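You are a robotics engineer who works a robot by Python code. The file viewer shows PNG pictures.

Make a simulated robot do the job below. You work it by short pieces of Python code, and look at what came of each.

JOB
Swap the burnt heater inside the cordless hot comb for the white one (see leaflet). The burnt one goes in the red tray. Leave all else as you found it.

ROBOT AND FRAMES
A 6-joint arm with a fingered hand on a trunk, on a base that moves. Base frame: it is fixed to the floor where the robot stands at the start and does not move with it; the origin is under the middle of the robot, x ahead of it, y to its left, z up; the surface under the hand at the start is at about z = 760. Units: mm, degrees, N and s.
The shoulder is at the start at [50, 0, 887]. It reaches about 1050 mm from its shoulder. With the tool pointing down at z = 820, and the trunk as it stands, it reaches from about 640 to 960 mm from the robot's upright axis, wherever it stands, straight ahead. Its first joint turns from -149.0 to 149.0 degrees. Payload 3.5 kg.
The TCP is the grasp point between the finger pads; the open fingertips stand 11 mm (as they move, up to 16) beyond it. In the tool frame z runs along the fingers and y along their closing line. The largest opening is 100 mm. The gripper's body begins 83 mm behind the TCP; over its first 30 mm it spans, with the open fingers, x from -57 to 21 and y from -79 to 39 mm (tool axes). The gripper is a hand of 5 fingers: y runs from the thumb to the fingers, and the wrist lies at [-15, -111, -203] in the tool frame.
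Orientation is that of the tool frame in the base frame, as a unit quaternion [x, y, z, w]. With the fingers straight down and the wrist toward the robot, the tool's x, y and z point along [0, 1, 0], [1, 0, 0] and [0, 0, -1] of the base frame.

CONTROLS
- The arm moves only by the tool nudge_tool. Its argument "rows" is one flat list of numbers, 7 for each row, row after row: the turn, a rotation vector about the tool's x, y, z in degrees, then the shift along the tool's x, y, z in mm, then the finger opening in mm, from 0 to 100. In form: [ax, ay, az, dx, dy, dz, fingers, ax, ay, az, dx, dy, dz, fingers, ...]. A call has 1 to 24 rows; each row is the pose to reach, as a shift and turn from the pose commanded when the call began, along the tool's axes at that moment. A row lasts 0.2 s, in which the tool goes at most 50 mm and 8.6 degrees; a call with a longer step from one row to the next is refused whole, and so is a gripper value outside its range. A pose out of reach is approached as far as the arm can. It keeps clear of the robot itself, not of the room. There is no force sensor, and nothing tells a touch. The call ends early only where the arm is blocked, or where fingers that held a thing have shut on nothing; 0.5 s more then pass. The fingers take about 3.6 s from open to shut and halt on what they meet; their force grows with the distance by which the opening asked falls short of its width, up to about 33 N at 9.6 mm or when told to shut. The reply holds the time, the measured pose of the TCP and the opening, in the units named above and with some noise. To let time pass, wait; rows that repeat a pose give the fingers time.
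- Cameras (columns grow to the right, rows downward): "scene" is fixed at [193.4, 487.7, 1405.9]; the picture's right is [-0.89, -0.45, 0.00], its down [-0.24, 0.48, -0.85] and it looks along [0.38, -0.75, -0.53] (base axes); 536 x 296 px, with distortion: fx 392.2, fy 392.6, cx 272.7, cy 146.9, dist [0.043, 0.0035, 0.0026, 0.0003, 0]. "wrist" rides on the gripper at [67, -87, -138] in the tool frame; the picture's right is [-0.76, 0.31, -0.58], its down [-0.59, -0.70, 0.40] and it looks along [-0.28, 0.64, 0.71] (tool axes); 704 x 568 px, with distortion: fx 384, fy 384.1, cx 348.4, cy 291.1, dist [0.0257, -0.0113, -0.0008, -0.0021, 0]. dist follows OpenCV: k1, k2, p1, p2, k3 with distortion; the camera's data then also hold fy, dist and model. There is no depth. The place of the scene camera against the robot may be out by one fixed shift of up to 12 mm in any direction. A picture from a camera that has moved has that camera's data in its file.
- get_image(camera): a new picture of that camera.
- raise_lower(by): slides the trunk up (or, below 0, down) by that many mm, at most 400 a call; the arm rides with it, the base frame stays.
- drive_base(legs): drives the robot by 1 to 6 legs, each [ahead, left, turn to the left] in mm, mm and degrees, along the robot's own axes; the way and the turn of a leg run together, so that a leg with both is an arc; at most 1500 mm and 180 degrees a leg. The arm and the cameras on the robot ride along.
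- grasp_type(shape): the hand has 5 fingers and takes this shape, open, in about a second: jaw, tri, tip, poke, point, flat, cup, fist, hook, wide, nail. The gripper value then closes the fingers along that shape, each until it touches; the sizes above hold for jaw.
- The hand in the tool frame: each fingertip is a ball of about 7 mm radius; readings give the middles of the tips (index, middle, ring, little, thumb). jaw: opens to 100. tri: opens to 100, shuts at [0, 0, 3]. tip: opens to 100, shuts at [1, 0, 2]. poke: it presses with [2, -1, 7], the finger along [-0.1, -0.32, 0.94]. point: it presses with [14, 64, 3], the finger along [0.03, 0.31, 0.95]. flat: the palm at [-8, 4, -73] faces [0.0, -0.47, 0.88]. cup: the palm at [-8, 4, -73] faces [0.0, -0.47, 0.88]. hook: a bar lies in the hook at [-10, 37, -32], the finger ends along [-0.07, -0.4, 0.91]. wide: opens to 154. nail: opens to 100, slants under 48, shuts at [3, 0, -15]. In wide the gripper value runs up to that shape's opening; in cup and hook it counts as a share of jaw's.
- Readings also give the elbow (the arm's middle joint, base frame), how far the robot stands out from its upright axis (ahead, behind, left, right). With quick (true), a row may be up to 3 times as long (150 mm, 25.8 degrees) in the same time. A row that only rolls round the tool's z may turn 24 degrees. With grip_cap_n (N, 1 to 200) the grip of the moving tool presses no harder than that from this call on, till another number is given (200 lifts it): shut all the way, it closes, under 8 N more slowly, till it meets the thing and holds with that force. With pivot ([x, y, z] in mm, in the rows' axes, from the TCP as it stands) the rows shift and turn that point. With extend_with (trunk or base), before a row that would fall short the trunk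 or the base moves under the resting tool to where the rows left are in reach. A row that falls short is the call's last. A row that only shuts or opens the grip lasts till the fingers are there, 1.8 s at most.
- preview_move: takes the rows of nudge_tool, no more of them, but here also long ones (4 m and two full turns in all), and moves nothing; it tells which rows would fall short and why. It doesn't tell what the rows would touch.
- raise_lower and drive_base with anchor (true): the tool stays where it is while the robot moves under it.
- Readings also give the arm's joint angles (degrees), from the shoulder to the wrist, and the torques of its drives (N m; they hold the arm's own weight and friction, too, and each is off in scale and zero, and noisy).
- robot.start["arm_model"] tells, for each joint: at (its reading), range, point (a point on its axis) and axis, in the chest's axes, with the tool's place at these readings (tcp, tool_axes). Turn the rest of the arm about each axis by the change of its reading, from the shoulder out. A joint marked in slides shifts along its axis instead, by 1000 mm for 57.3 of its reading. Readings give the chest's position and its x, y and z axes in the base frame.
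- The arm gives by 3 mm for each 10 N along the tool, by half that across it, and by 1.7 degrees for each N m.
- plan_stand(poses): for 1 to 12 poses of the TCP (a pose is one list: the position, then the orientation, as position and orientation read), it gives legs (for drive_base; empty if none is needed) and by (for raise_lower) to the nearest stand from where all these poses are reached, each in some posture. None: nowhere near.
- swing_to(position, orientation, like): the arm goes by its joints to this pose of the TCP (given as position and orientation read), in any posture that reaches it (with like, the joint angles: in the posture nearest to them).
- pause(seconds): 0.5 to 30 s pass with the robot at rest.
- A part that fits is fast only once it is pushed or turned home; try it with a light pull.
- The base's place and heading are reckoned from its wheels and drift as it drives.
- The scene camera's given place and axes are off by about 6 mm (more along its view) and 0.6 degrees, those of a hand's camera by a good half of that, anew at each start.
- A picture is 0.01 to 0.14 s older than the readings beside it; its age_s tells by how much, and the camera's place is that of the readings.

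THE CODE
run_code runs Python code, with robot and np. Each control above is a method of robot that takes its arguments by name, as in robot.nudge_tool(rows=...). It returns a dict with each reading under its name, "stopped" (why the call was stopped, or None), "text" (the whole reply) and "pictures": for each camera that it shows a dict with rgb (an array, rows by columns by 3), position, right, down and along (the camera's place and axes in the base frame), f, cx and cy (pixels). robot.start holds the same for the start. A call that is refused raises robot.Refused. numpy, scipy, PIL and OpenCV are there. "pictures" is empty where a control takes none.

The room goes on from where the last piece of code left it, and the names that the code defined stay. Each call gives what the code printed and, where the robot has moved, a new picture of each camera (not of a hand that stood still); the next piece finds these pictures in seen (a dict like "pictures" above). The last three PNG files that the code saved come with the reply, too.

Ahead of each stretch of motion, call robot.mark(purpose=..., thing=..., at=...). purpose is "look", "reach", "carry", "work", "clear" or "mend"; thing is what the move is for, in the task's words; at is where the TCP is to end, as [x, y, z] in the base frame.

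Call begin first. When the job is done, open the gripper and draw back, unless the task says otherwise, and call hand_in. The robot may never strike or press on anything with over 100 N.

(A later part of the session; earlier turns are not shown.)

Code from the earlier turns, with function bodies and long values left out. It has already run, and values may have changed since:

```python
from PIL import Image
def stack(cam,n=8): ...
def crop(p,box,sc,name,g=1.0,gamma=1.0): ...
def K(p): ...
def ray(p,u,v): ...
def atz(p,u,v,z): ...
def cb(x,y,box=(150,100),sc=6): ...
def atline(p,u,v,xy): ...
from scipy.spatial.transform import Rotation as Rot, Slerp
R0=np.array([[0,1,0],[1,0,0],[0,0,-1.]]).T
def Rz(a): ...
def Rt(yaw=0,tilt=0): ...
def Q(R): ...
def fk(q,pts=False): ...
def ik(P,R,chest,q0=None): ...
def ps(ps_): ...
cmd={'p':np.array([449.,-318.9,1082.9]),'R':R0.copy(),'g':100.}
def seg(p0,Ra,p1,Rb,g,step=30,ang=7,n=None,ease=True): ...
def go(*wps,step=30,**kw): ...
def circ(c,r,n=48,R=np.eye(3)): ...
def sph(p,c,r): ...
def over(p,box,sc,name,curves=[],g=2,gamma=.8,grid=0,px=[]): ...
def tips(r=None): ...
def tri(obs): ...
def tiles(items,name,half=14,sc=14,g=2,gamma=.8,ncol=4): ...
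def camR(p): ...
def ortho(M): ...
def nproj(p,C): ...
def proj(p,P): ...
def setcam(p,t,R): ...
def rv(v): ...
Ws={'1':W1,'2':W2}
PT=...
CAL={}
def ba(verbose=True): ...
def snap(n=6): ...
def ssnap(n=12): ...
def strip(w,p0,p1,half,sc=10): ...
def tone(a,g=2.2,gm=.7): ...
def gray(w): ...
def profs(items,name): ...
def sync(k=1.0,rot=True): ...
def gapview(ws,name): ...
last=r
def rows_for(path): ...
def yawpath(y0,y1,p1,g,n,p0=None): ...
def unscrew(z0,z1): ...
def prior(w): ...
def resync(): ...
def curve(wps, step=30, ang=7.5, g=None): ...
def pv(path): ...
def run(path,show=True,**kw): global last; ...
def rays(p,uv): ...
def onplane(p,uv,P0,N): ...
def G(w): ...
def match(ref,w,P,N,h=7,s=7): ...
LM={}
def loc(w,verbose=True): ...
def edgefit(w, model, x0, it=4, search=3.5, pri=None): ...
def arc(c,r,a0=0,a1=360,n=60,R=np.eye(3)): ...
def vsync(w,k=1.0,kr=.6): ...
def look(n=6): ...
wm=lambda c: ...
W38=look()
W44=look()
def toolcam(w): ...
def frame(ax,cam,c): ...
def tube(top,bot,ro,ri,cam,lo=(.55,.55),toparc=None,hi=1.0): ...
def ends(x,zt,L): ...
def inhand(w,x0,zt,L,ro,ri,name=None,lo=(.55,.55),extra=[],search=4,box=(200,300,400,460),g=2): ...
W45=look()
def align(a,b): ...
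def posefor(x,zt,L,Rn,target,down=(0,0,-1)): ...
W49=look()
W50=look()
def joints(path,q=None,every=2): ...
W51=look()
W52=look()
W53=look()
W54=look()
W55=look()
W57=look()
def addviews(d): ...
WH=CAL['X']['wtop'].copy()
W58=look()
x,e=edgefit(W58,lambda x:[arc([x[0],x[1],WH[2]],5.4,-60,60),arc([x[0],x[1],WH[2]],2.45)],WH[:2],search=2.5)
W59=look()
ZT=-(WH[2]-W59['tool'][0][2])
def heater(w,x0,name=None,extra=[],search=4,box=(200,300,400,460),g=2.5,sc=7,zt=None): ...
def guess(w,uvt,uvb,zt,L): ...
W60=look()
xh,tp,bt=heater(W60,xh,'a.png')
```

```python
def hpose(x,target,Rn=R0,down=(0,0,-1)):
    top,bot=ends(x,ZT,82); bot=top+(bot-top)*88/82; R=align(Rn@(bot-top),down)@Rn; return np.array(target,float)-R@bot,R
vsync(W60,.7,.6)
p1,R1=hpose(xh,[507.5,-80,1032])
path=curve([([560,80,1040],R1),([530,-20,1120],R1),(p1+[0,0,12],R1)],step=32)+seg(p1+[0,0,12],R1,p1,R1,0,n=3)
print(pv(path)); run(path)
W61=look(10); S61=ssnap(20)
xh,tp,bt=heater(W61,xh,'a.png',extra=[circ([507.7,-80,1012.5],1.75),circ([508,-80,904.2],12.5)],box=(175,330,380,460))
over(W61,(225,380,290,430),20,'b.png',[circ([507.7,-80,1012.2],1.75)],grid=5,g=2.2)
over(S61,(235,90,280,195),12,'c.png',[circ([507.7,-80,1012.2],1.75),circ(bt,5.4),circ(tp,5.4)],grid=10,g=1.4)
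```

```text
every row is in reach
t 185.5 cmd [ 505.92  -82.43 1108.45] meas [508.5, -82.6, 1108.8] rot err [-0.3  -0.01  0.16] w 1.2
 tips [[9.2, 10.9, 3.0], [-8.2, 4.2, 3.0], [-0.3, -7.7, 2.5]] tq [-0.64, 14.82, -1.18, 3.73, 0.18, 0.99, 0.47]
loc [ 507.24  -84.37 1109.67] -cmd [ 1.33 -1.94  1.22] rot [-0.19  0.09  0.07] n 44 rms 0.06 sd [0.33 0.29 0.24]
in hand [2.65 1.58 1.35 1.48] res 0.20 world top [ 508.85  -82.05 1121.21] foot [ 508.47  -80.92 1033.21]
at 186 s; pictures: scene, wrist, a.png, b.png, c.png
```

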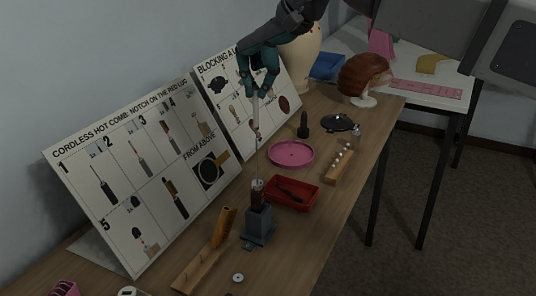

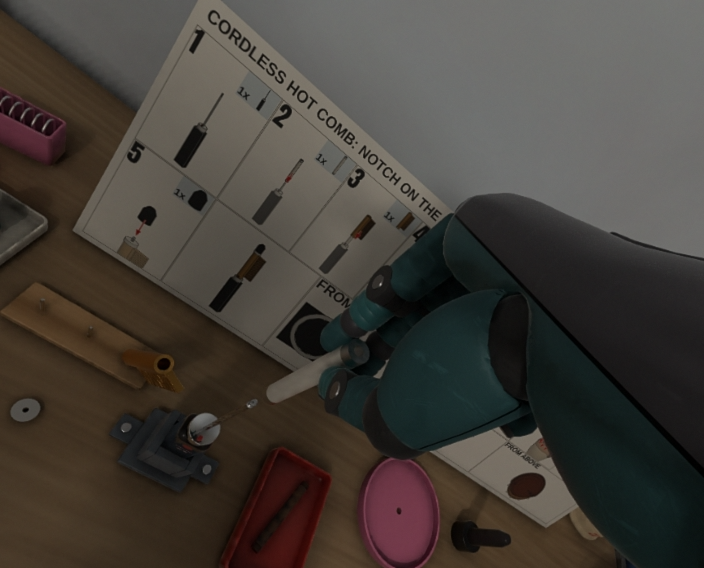

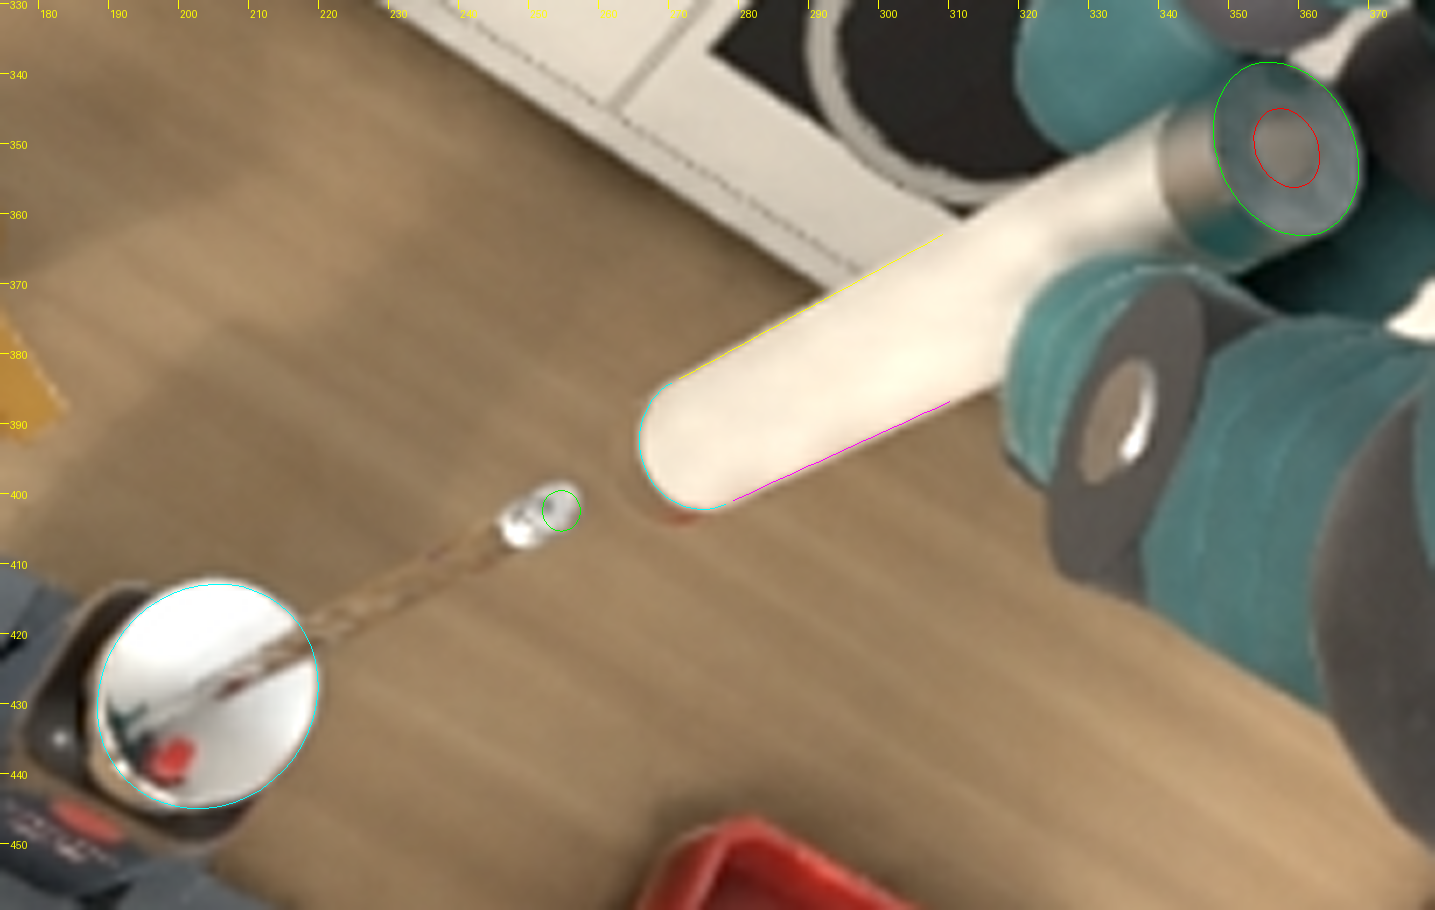

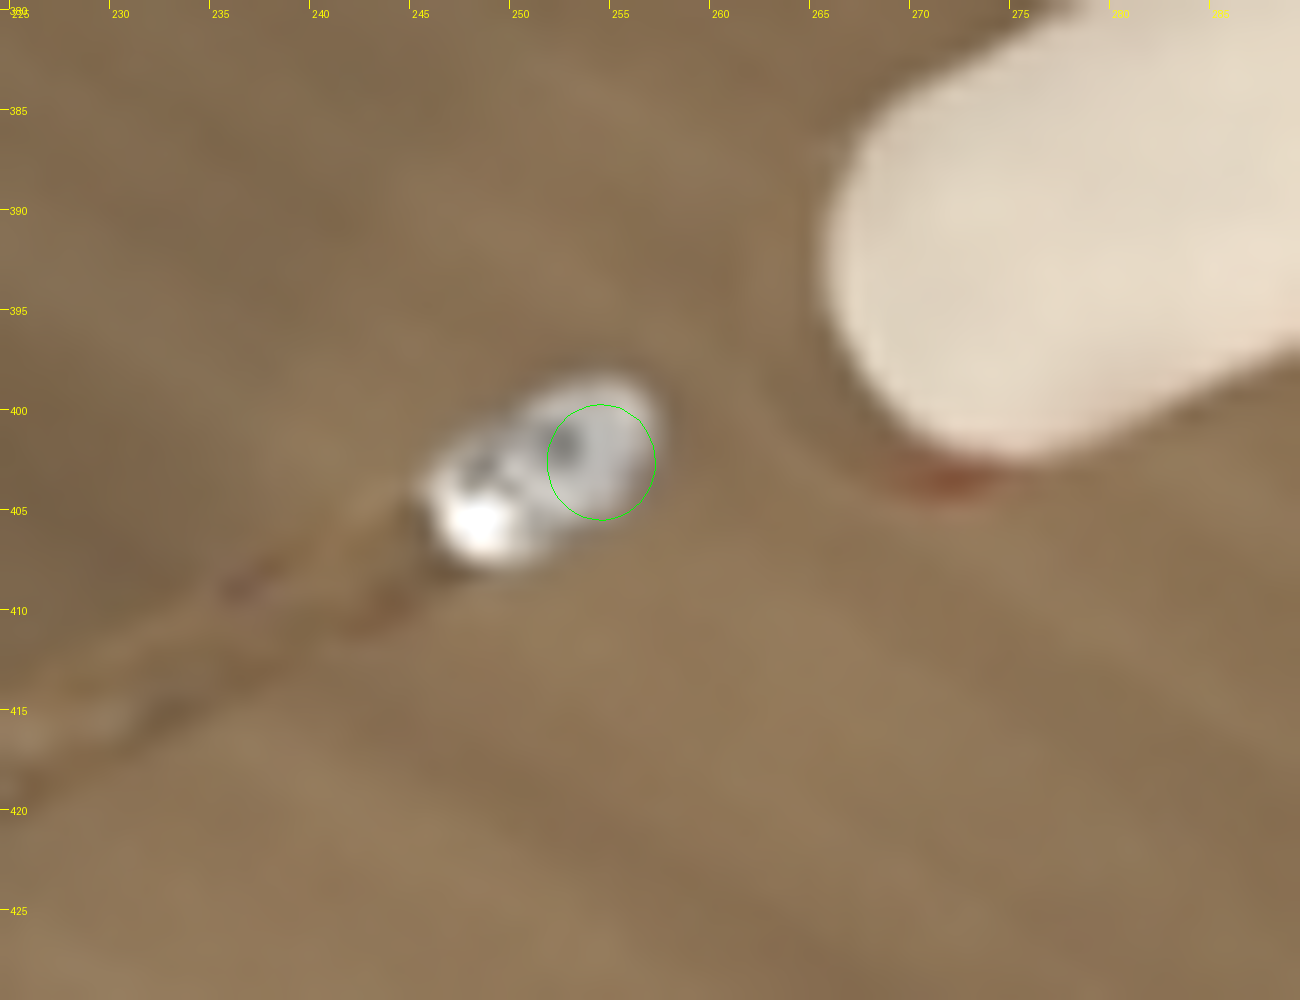

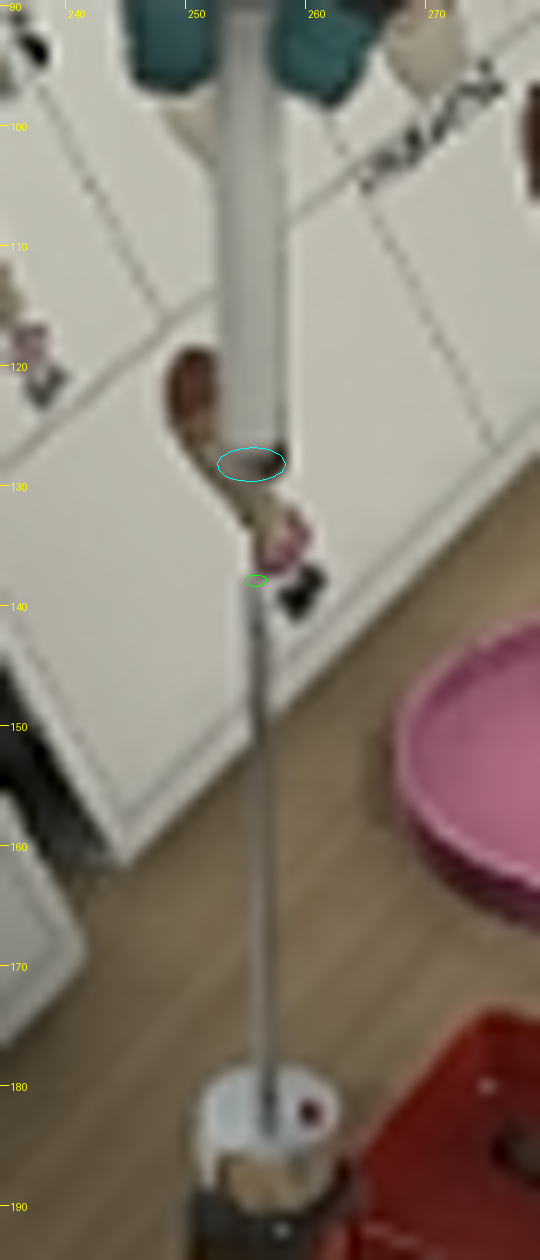

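```python
loc(W54)
TIP,e=tri([(W54,235.8,286.5),(W61,254.3,401.9)]); print(TIP,e)
def collar(w,x0=(508,-80)):
    x,e=edgefit(w,lambda x:[arc([x[0],x[1],904.2],x[2],-150,60)],[*x0,12.6],search=2.5); return x
print(collar(W61))
def step_to(w,xh,target,n=1,rot=True,down=(0,0,-1),hold=0,**kw):
    p,R=w['tool']
    if rot: p1,R1=hpose(xh,target,R,down)
    else:
        top,bot=ends(xh,ZT,82); bot=top+(bot-top)*88/82; R1=R; p1=np.array(target)-R@bot
    print('move',p1-p)
    wp=[dict(d=p1-p,R=R1@R.T@cmd['R'],n=n)]+[dict(d=[0,0,0.01],n=1)]*hold
    go(*wp,**kw)
step_to(W61,xh,[TIP[0],TIP[1],TIP[2]+3.5],n=4)
W62=look(10)
xh,tp,bt=heater(W62,xh,'a.png',extra=[circ(TIP,2),circ(TIP-[0,0,9],2),circ([508,-80,904.2],12.5)],box=(175,330,380,460)); print(bt-TIP,collar(W62))
```

```text
loc [ 506.69  -78.24 1069.5 ] -cmd [ 0.41 -0.45  0.5 ] rot [ 0.07  0.06 -0.07] n 32 rms 0.07 sd [0.2  0.43 0.36]
[ 508.36  -79.55 1011.62] [0.26 0.26]
[508.16 -79.57  12.5 ]
move [ -0.44   2.35 -18.06]
t 186.6 cmd [ 505.48  -80.08 1090.39] meas [506.7, -81.0, 1089.7] rot err [0.2  0.   0.16] w 1.2
 tips [[9.2, 10.9, 3.0], [-8.2, 4.2, 3.0], [-0.3, -7.7, 2.5]] tq [-0.58, 14.73, -0.91, 3.0, 0.22, 1.03, 0.48]
loc [ 506.92  -81.94 1090.46] -cmd [ 1.44 -1.86  0.08] rot [0.04 0.12 0.06] n 42 rms 0.06 sd [0.31 0.28 0.25]
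in hand [2.67 1.57 1.39 1.46] res 0.21 world top [ 508.48  -79.5  1101.98] foot [ 508.43  -79.12 1013.99]
[0.07 0.43 2.37] [508.1  -79.57  12.45]
at 187 s; pictures: scene, wrist, a.png
```

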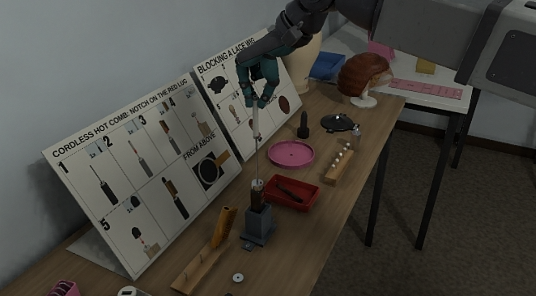

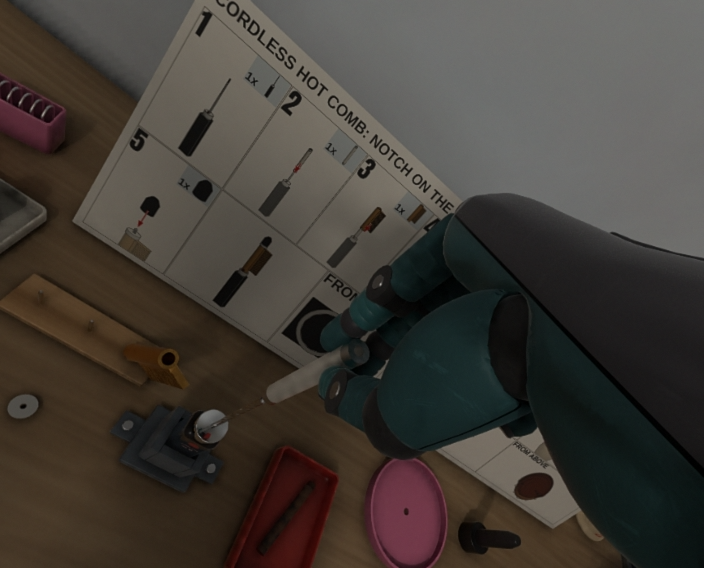

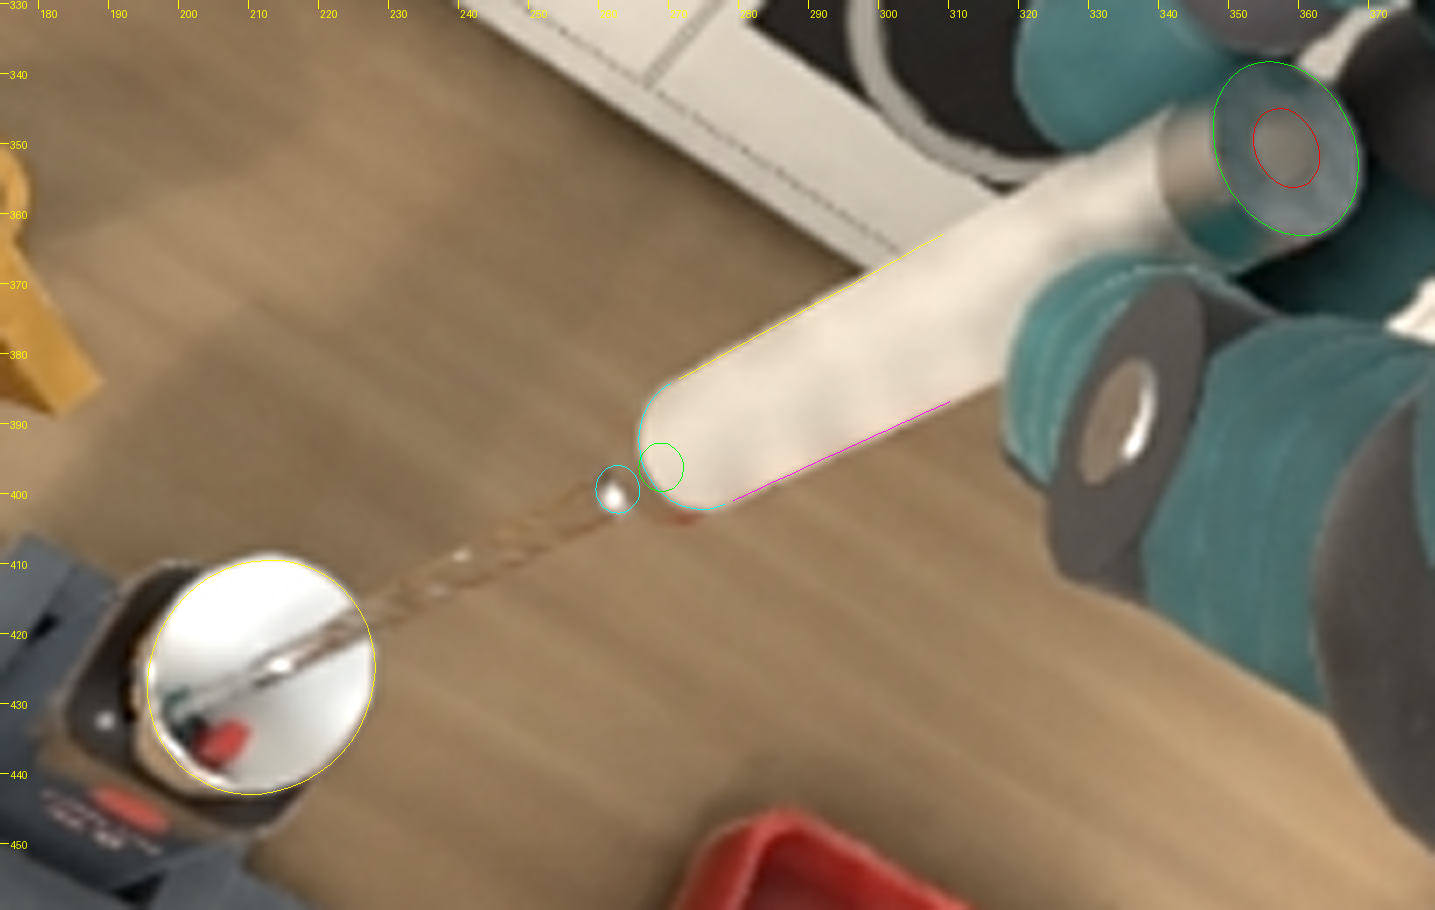

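```python
go(dict(d=[-.1,-.35,-1],n=1),dict(d=[0,0,-5.5],n=3,ease=False))
W63=look(10)
xh,tp,bt=heater(W63,xh,'a.png',extra=[circ(TIP,2),circ(TIP-[0,0,9],2),circ([508,-80,904.2],12.5)],box=(175,330,380,460)); print(bt-TIP,collar(W63))
```

```text
t 187.9 cmd [ 505.38  -80.43 1083.89] meas [506.1, -80.9, 1084.0] rot err [0.2  0.   0.16] w 1.2
 tips [[9.2, 10.9, 3.0], [-8.2, 4.2, 3.0], [-0.3, -7.7, 2.5]] tq [0.02, 14.26, -1.0, 2.7, 0.32, 1.09, 0.42]
loc [ 506.64  -81.52 1084.35] -cmd [ 1.27 -1.09  0.47] rot [0.05 0.14 0.07] n 43 rms 0.05 sd [0.29 0.26 0.25]
in hand [2.7  1.58 1.26 1.48] res 0.21 world top [ 508.22  -79.05 1095.87] foot [ 508.14  -78.84 1007.87]
[-0.22  0.7  -3.74] [508.16 -79.71  12.52]
at 188 s; pictures: scene, wrist, a.png
```

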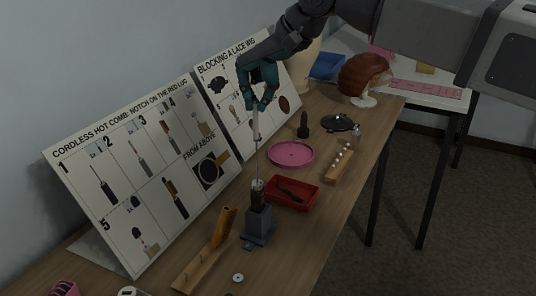

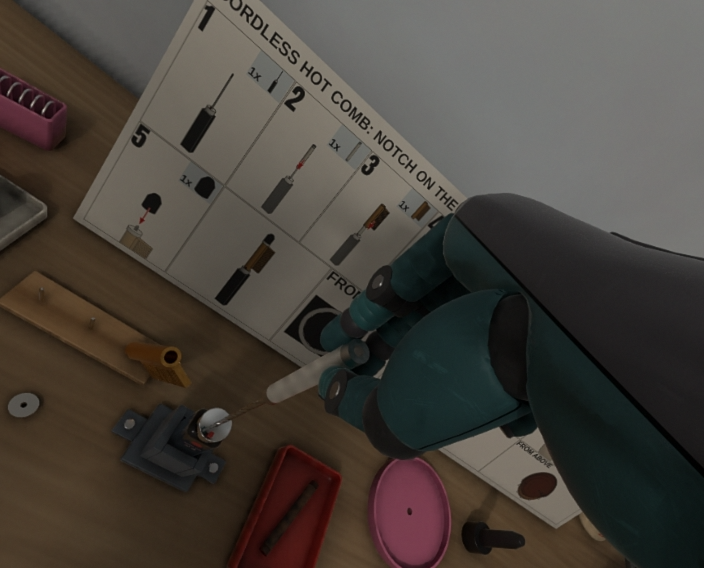

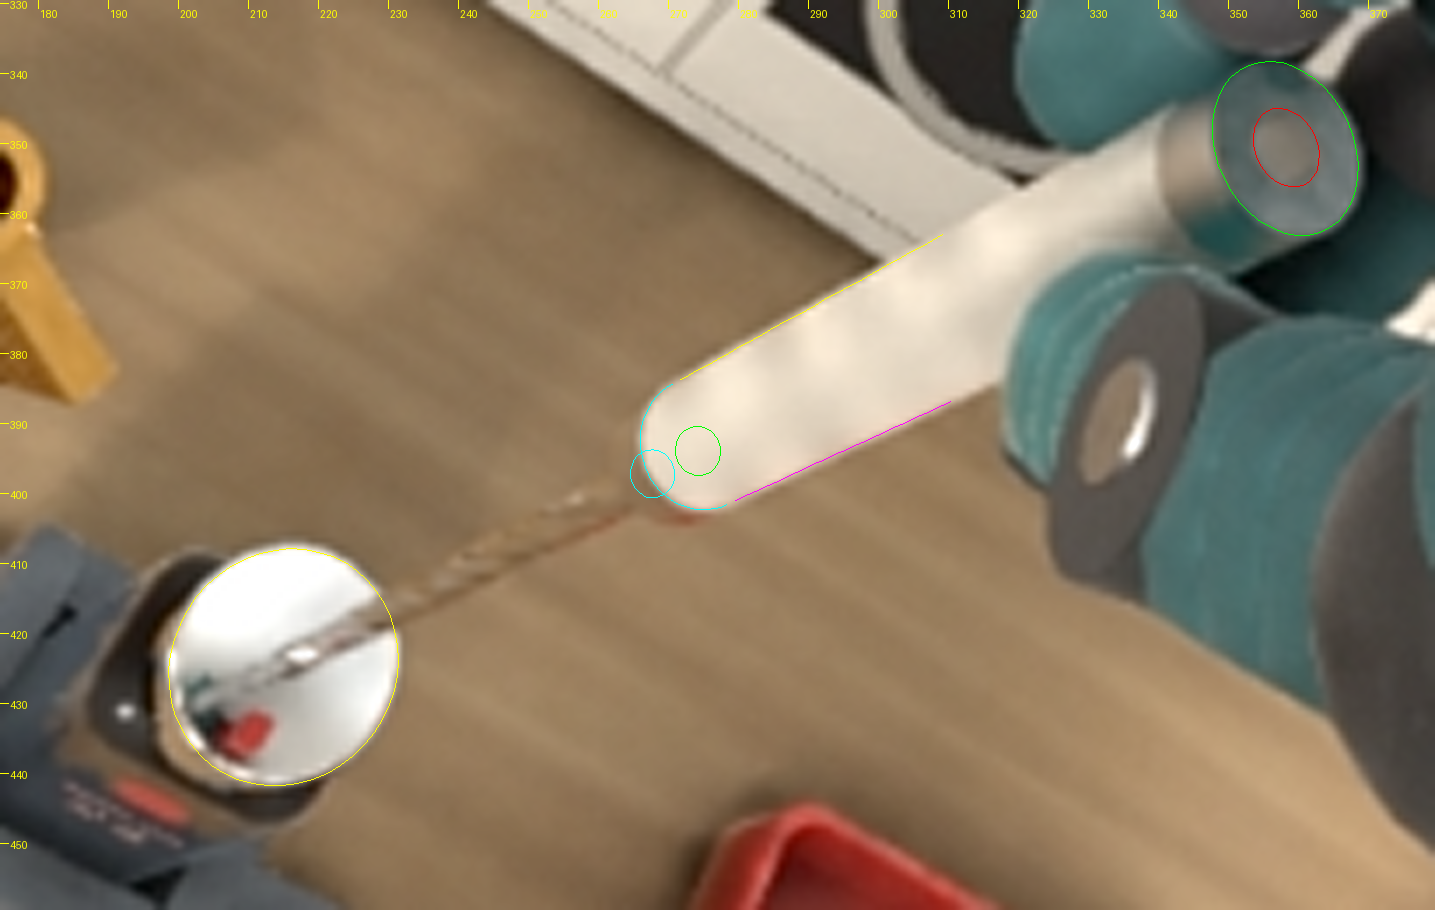

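```python
go(dict(d=[0,-.5,-48],n=7,ease=False))
W64=look(); xh,tp,bt=heater(W64,xh); print(bt-TIP)
assert abs(xh[0]-2.7)<1.5 and last['joint torques'][5]>.7
go(dict(d=[.7*(508.2-tp[0]),.7*(-79.6-tp[1]),905.5-bt[2]],n=8))
W65=look(); xh,tp,bt=heater(W65,xh,'a.png',extra=[circ(TIP,2),circ([508,-79.6,904.2],12.5)],box=(215,310,410,450)); print(bt-TIP)
```

```text
t 189.5 cmd [ 505.38  -80.93 1035.89] meas [504.6, -80.7, 1034.8] rot err [0.2  0.   0.16] w 0.8
 tips [[9.2, 10.9, 3.0], [-9.2, 3.9, 4.0], [-0.8, -9.4, 3.5]] tq [-0.75, 14.82, -1.1, 0.78, 0.25, 0.96, 0.41]
loc [ 505.81  -82.1  1035.89] -cmd [ 0.44 -1.17  0.01] rot [0.07 0.12 0.05] n 42 rms 0.07 sd [0.2  0.17 0.22]
in hand [ 3.03  0.96  2.9  -0.16] res 0.13 world top [ 506.76  -79.3  1047.42] foot [505.63 -77.64 959.45]
[ -2.73   1.91 -52.17]
t 191.4 cmd [506.39 -81.14 981.94] meas [508.2, -82.7, 979.8] rot err [0.2  0.   0.16] w 0.8
 tips [[9.2, 10.9, 3.0], [-9.2, 3.9, 4.0], [-0.8, -9.4, 3.5]] tq [-0.49, 14.94, -1.01, -1.12, 0.24, 1.08, 0.43]
loc [508.   -82.81 980.68] -cmd [ 1.61 -1.67 -1.26] rot [0.07 0.16 0.06] n 39 rms 0.08 sd [0.12 0.15 0.21]
in hand [ 3.24  1.57  3.1  -1.02] res 0.12 world top [509.56 -79.8  992.22] foot [506.78 -78.16 904.27]
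[  -1.58    1.39 -107.34]
at 191 s; pictures: scene, wrist, a.png
```

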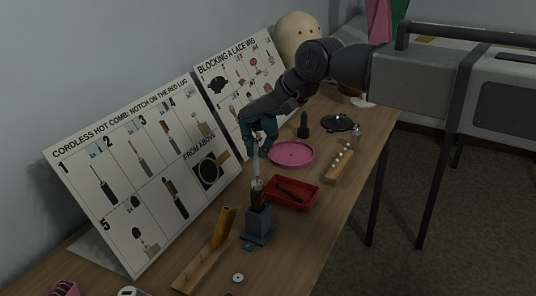

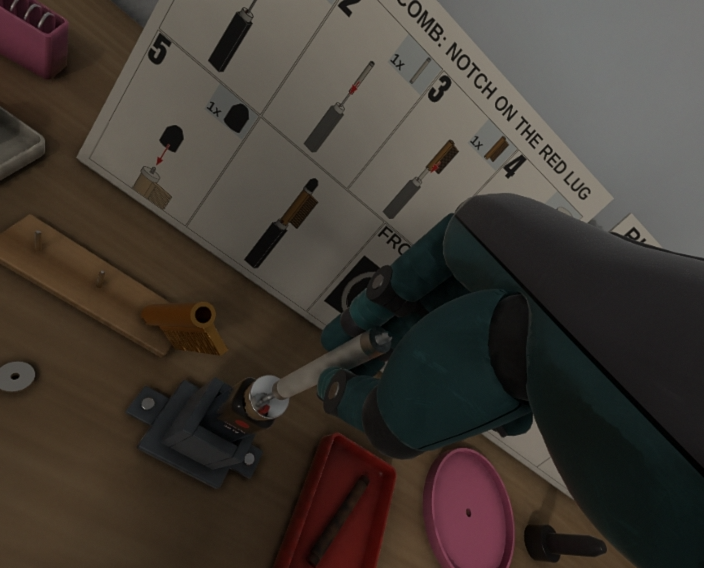

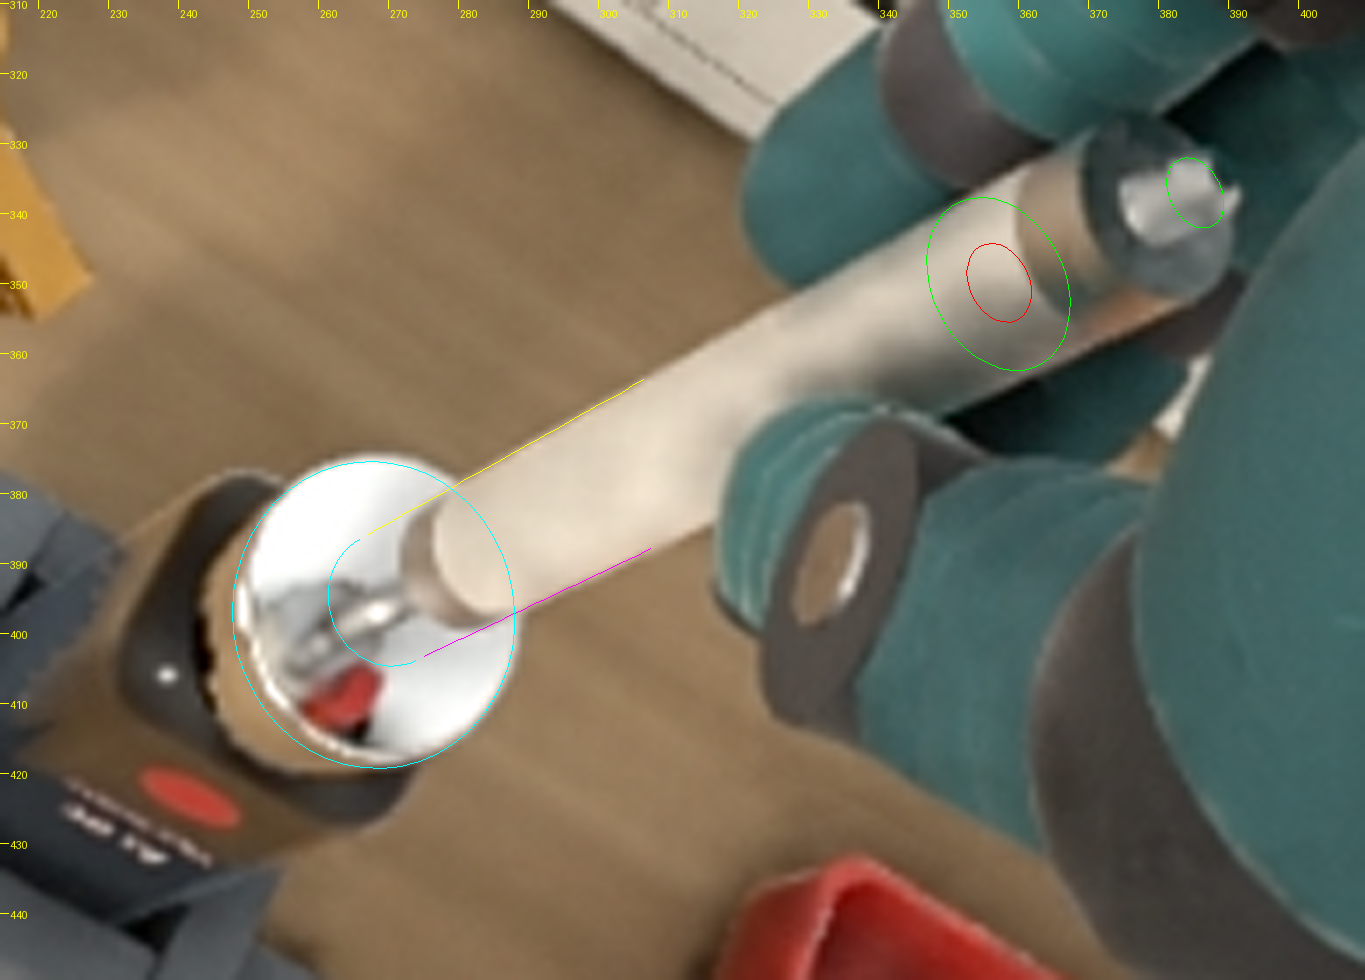

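```python
over(W64,(215,310,410,450),7,'a.png',[circ(TIP,2),circ([508,-79.6,904.2],12.5)],grid=10,g=2.5)
print(atline(W65,379.5,339.5,(509,-79.6)),atline(W65,285.8,388.5,(508.5,-79.5)),collar(W65))
over(ssnap(),(235,120,280,200),14,'b.png',[circ([508,-79.6,904.2],12.5),circ([508.5,-79.6,919],5.4)],grid=10,g=1.6)
```

```text
[ 508.93  -79.7  1007.58] [508.19 -79.93 925.79] [508.76 -79.78  12.43]
at 191 s; pictures: a.png, b.png
```

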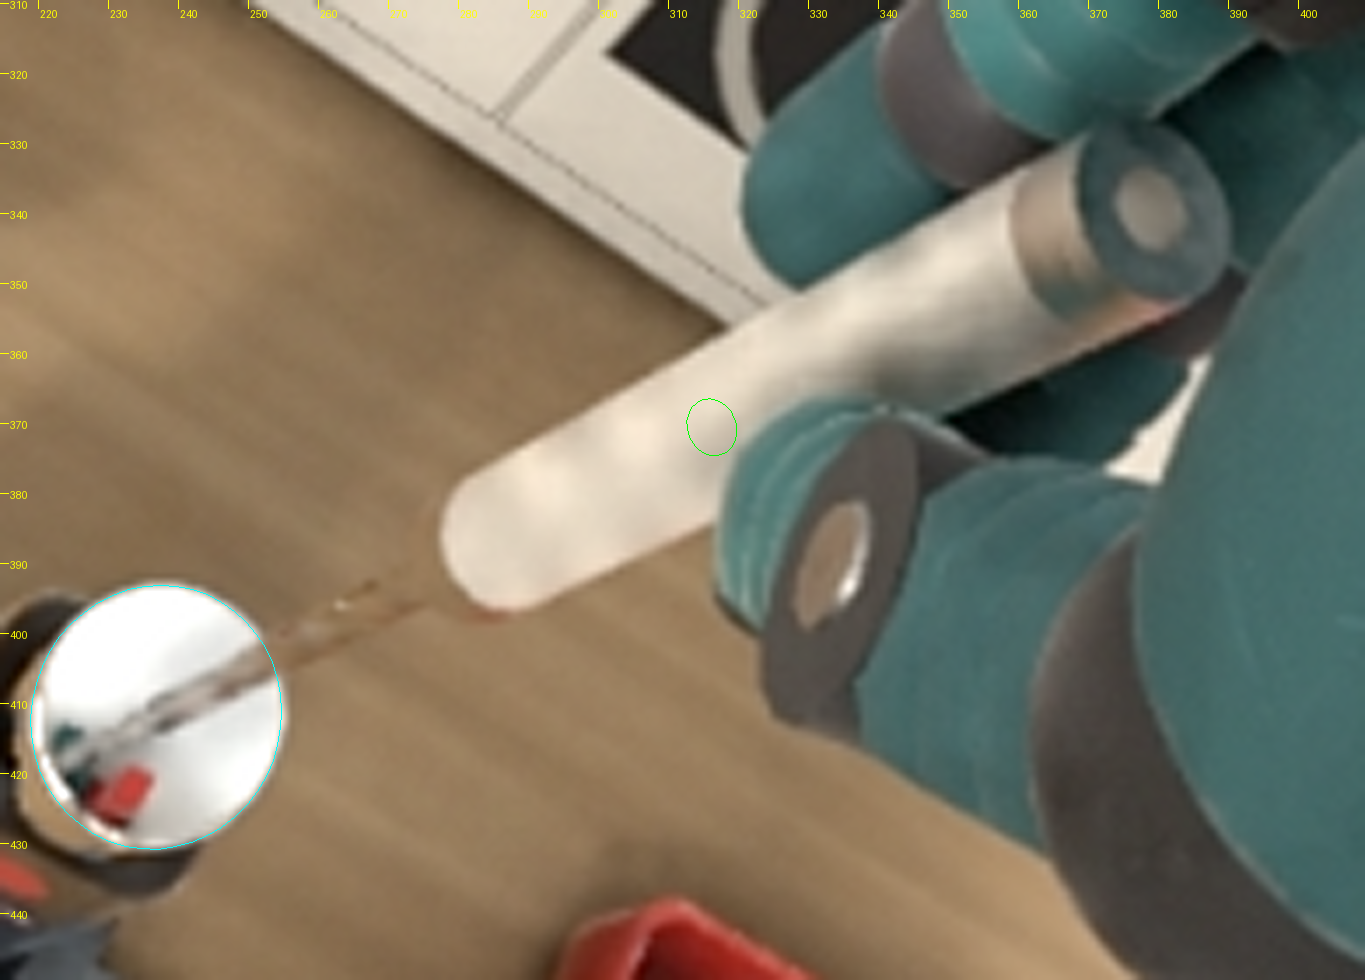

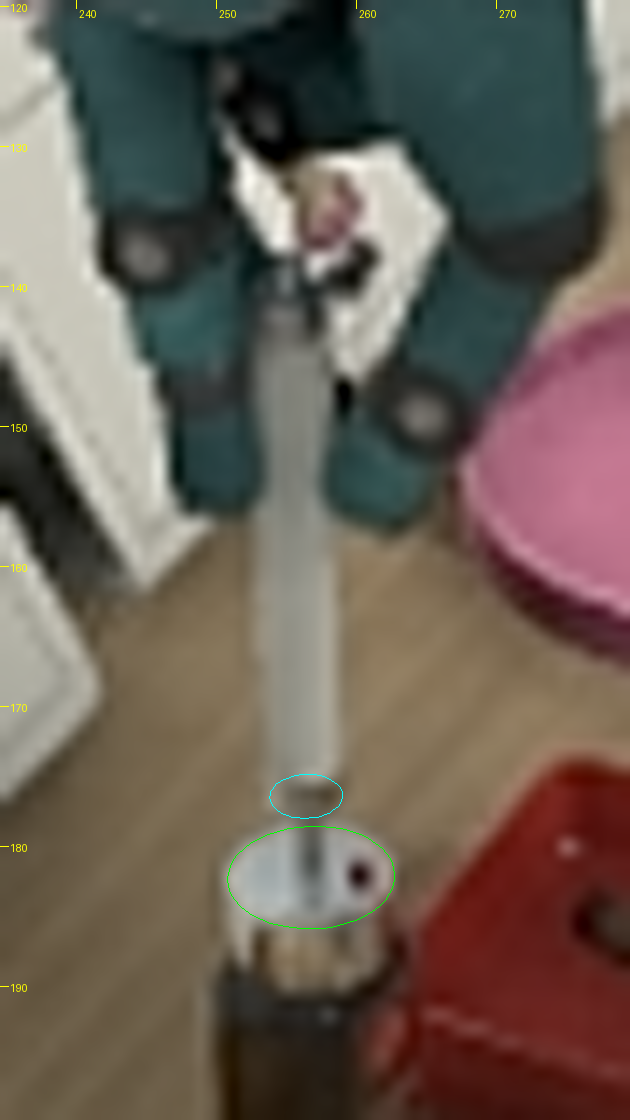

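```python
robot.mark(purpose='carry',thing='white heater',at=[507,-82.5,964])
go(dict(d=[-.8,0,-17],n=4))
W66=look()
robot.mark(purpose='clear',thing='white heater',at=[508,-80,1035])
go(dict(g=28))
W67=look()
over(W66,(235,300,440,450),6,'a.png',[circ(TIP,2),circ([508.2,-79.6,904.2],12.5),circ([508.3,-79.6,992.2],5.4)],grid=10,g=2.5)
over(W67,(235,300,440,450),6,'b.png',[circ(TIP,2),circ([508.2,-79.6,904.2],12.5),circ([508.3,-79.6,992.2],5.4)],grid=10,g=2.5)
```

```text
t 192.7 cmd [505.59 -81.14 964.94] meas [505.8, -81.9, 965.5] rot err [ 0.12 -0.08  0.16] w 0.7
 tips [[9.2, 10.9, 3.0], [-9.2, 3.9, 4.0], [-0.5, -8.7, 2.9]] tq [-0.29, 12.16, -1.06, -1.67, 0.07, 0.5, 0.39]
loc [505.89 -82.62 965.56] -cmd [ 0.31 -1.48  0.62] rot [ 0.09 -0.01  0.01] n 37 rms 0.09 sd [0.11 0.16 0.21]
t 194.6 cmd [505.59 -81.14 964.94] meas [505.4, -83.8, 962.9] rot err [0.2  0.   0.16] w 27.2
 tips [[9.0, 21.4, 4.3], [-7.5, 21.4, 4.2], [-0.6, -22.0, 3.6]] tq [-0.47, 14.23, -1.01, -1.87, 0.24, 0.96, 0.45]
loc [506.67 -82.69 963.73] -cmd [ 1.08 -1.56 -1.21] rot [0.05 0.09 0.04] n 37 rms 0.08 sd [0.11 0.14 0.19]
at 195 s; pictures: scene, wrist, a.png, b.png
```

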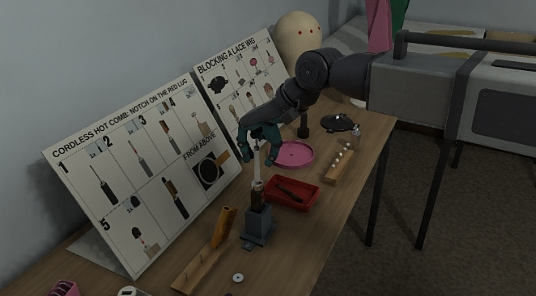

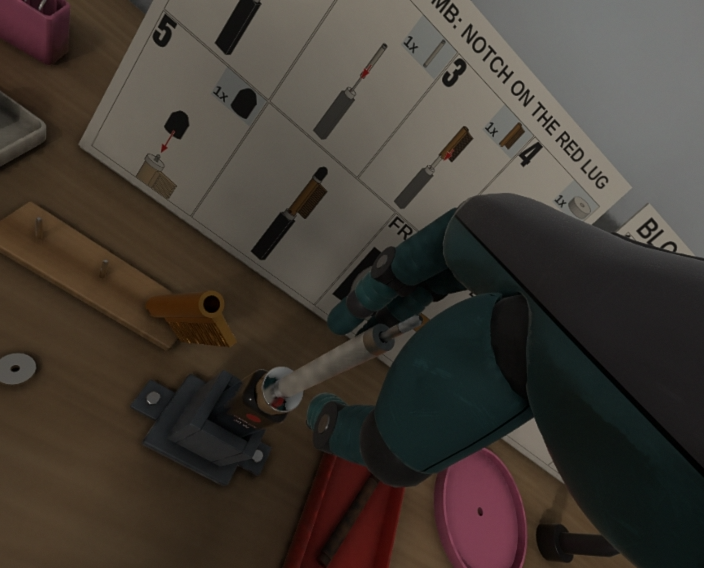

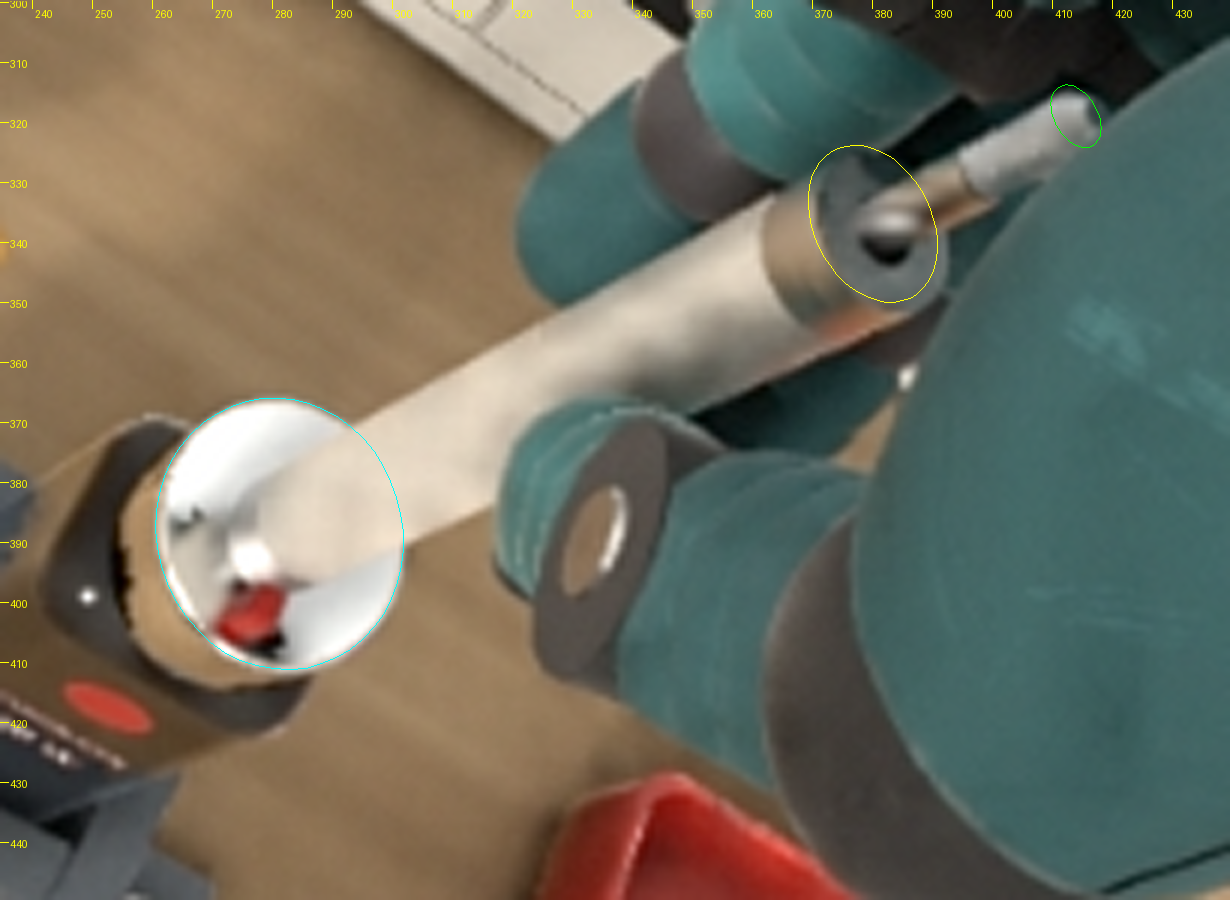

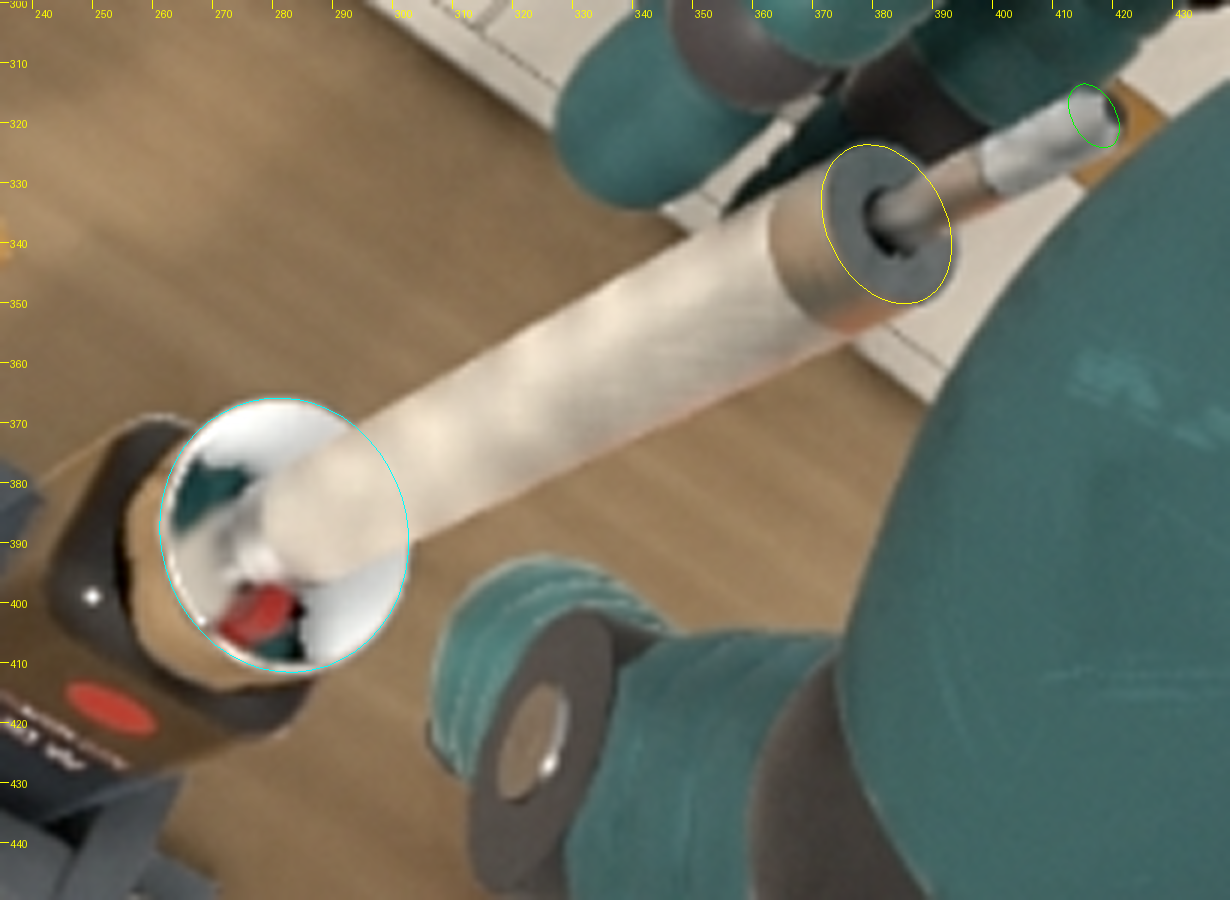

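```python
for w in (W49,W50,W51,W52,W53,W57,W58): loc(w,False)
BT,e=tri([(W51,265.8,135.3),(W52,285,106),(W53,216,50),(W57,500,523),(W58,555,527),(W60,465,524),(W65,204,314.5),(W67,212,304),(W61,164,364.5)]); print(BT,e)
def barrel_model(x,L=95):
    top=x[:3]; R=rv(x[3:6])   # R: columns = notch dir, teeth dir, up axis (identity-like for seated barrel)
    up=R@[0,0,1]; te=R@[0,-1,0]; no=R@[-1,0,0]
    return top,top-L*up,up,te,no
def bdraw(x,L=95):
    top,bot,up,te,no=barrel_model(x,L); F=np.stack([no,te,up],1)
    box=lambda s:np.array([top+te*9+no*s,top+te*36+no*s,top+te*36-up*76+no*s,top+te*9-up*76+no*s])
    return [arc(top,5.75,R=F),arc(top,9,R=F),arc(bot,9,R=F),box(3),box(-3)]
b0=np.array([570.5,9,773.5]); up=(BT-b0)/np.linalg.norm(BT-b0); print(up,np.linalg.norm(BT-b0),np.degrees(np.arccos(up[2])),np.degrees(np.arctan2(up[1],up[0])))
xB=np.r_[BT,np.degrees(Rot.from_matrix(align(np.array([0,0,1.]),up)@Rz(-30)).as_rotvec())]
def btiles(x,ws,name,half=95,sc=3):
    ims=[]
    for w in ws:
        top,bot,up,te,no=barrel_model(x); u,v=proj(w,(top+bot)/2+te*12+up*8)[0]
        x0=int(np.clip(u-half,0,704-2*half)); y0=int(np.clip(v-half,0,568-2*half))
        over(w,(x0,y0,x0+2*half,y0+2*half),sc,'t.bmp',bdraw(x),2.3,grid=20); ims.append(np.array(Image.open('t.bmp')))
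    Image.fromarray(np.vstack([np.hstack(ims[i:i+3]) for i in range(0,len(ims),3)])).save(name)
btiles(xB,[W50,W51,W57,W58,W65,W67],'a.png')
```

```text
[550.9  -23.43 861.19] [0.74 1.52 0.17 0.63 0.3  0.62 0.56 0.23 0.83]
[-0.21 -0.34  0.92] 95.5306542004722 23.37077438692374 -121.14122789159266
at 195 s; pictures: a.png
```

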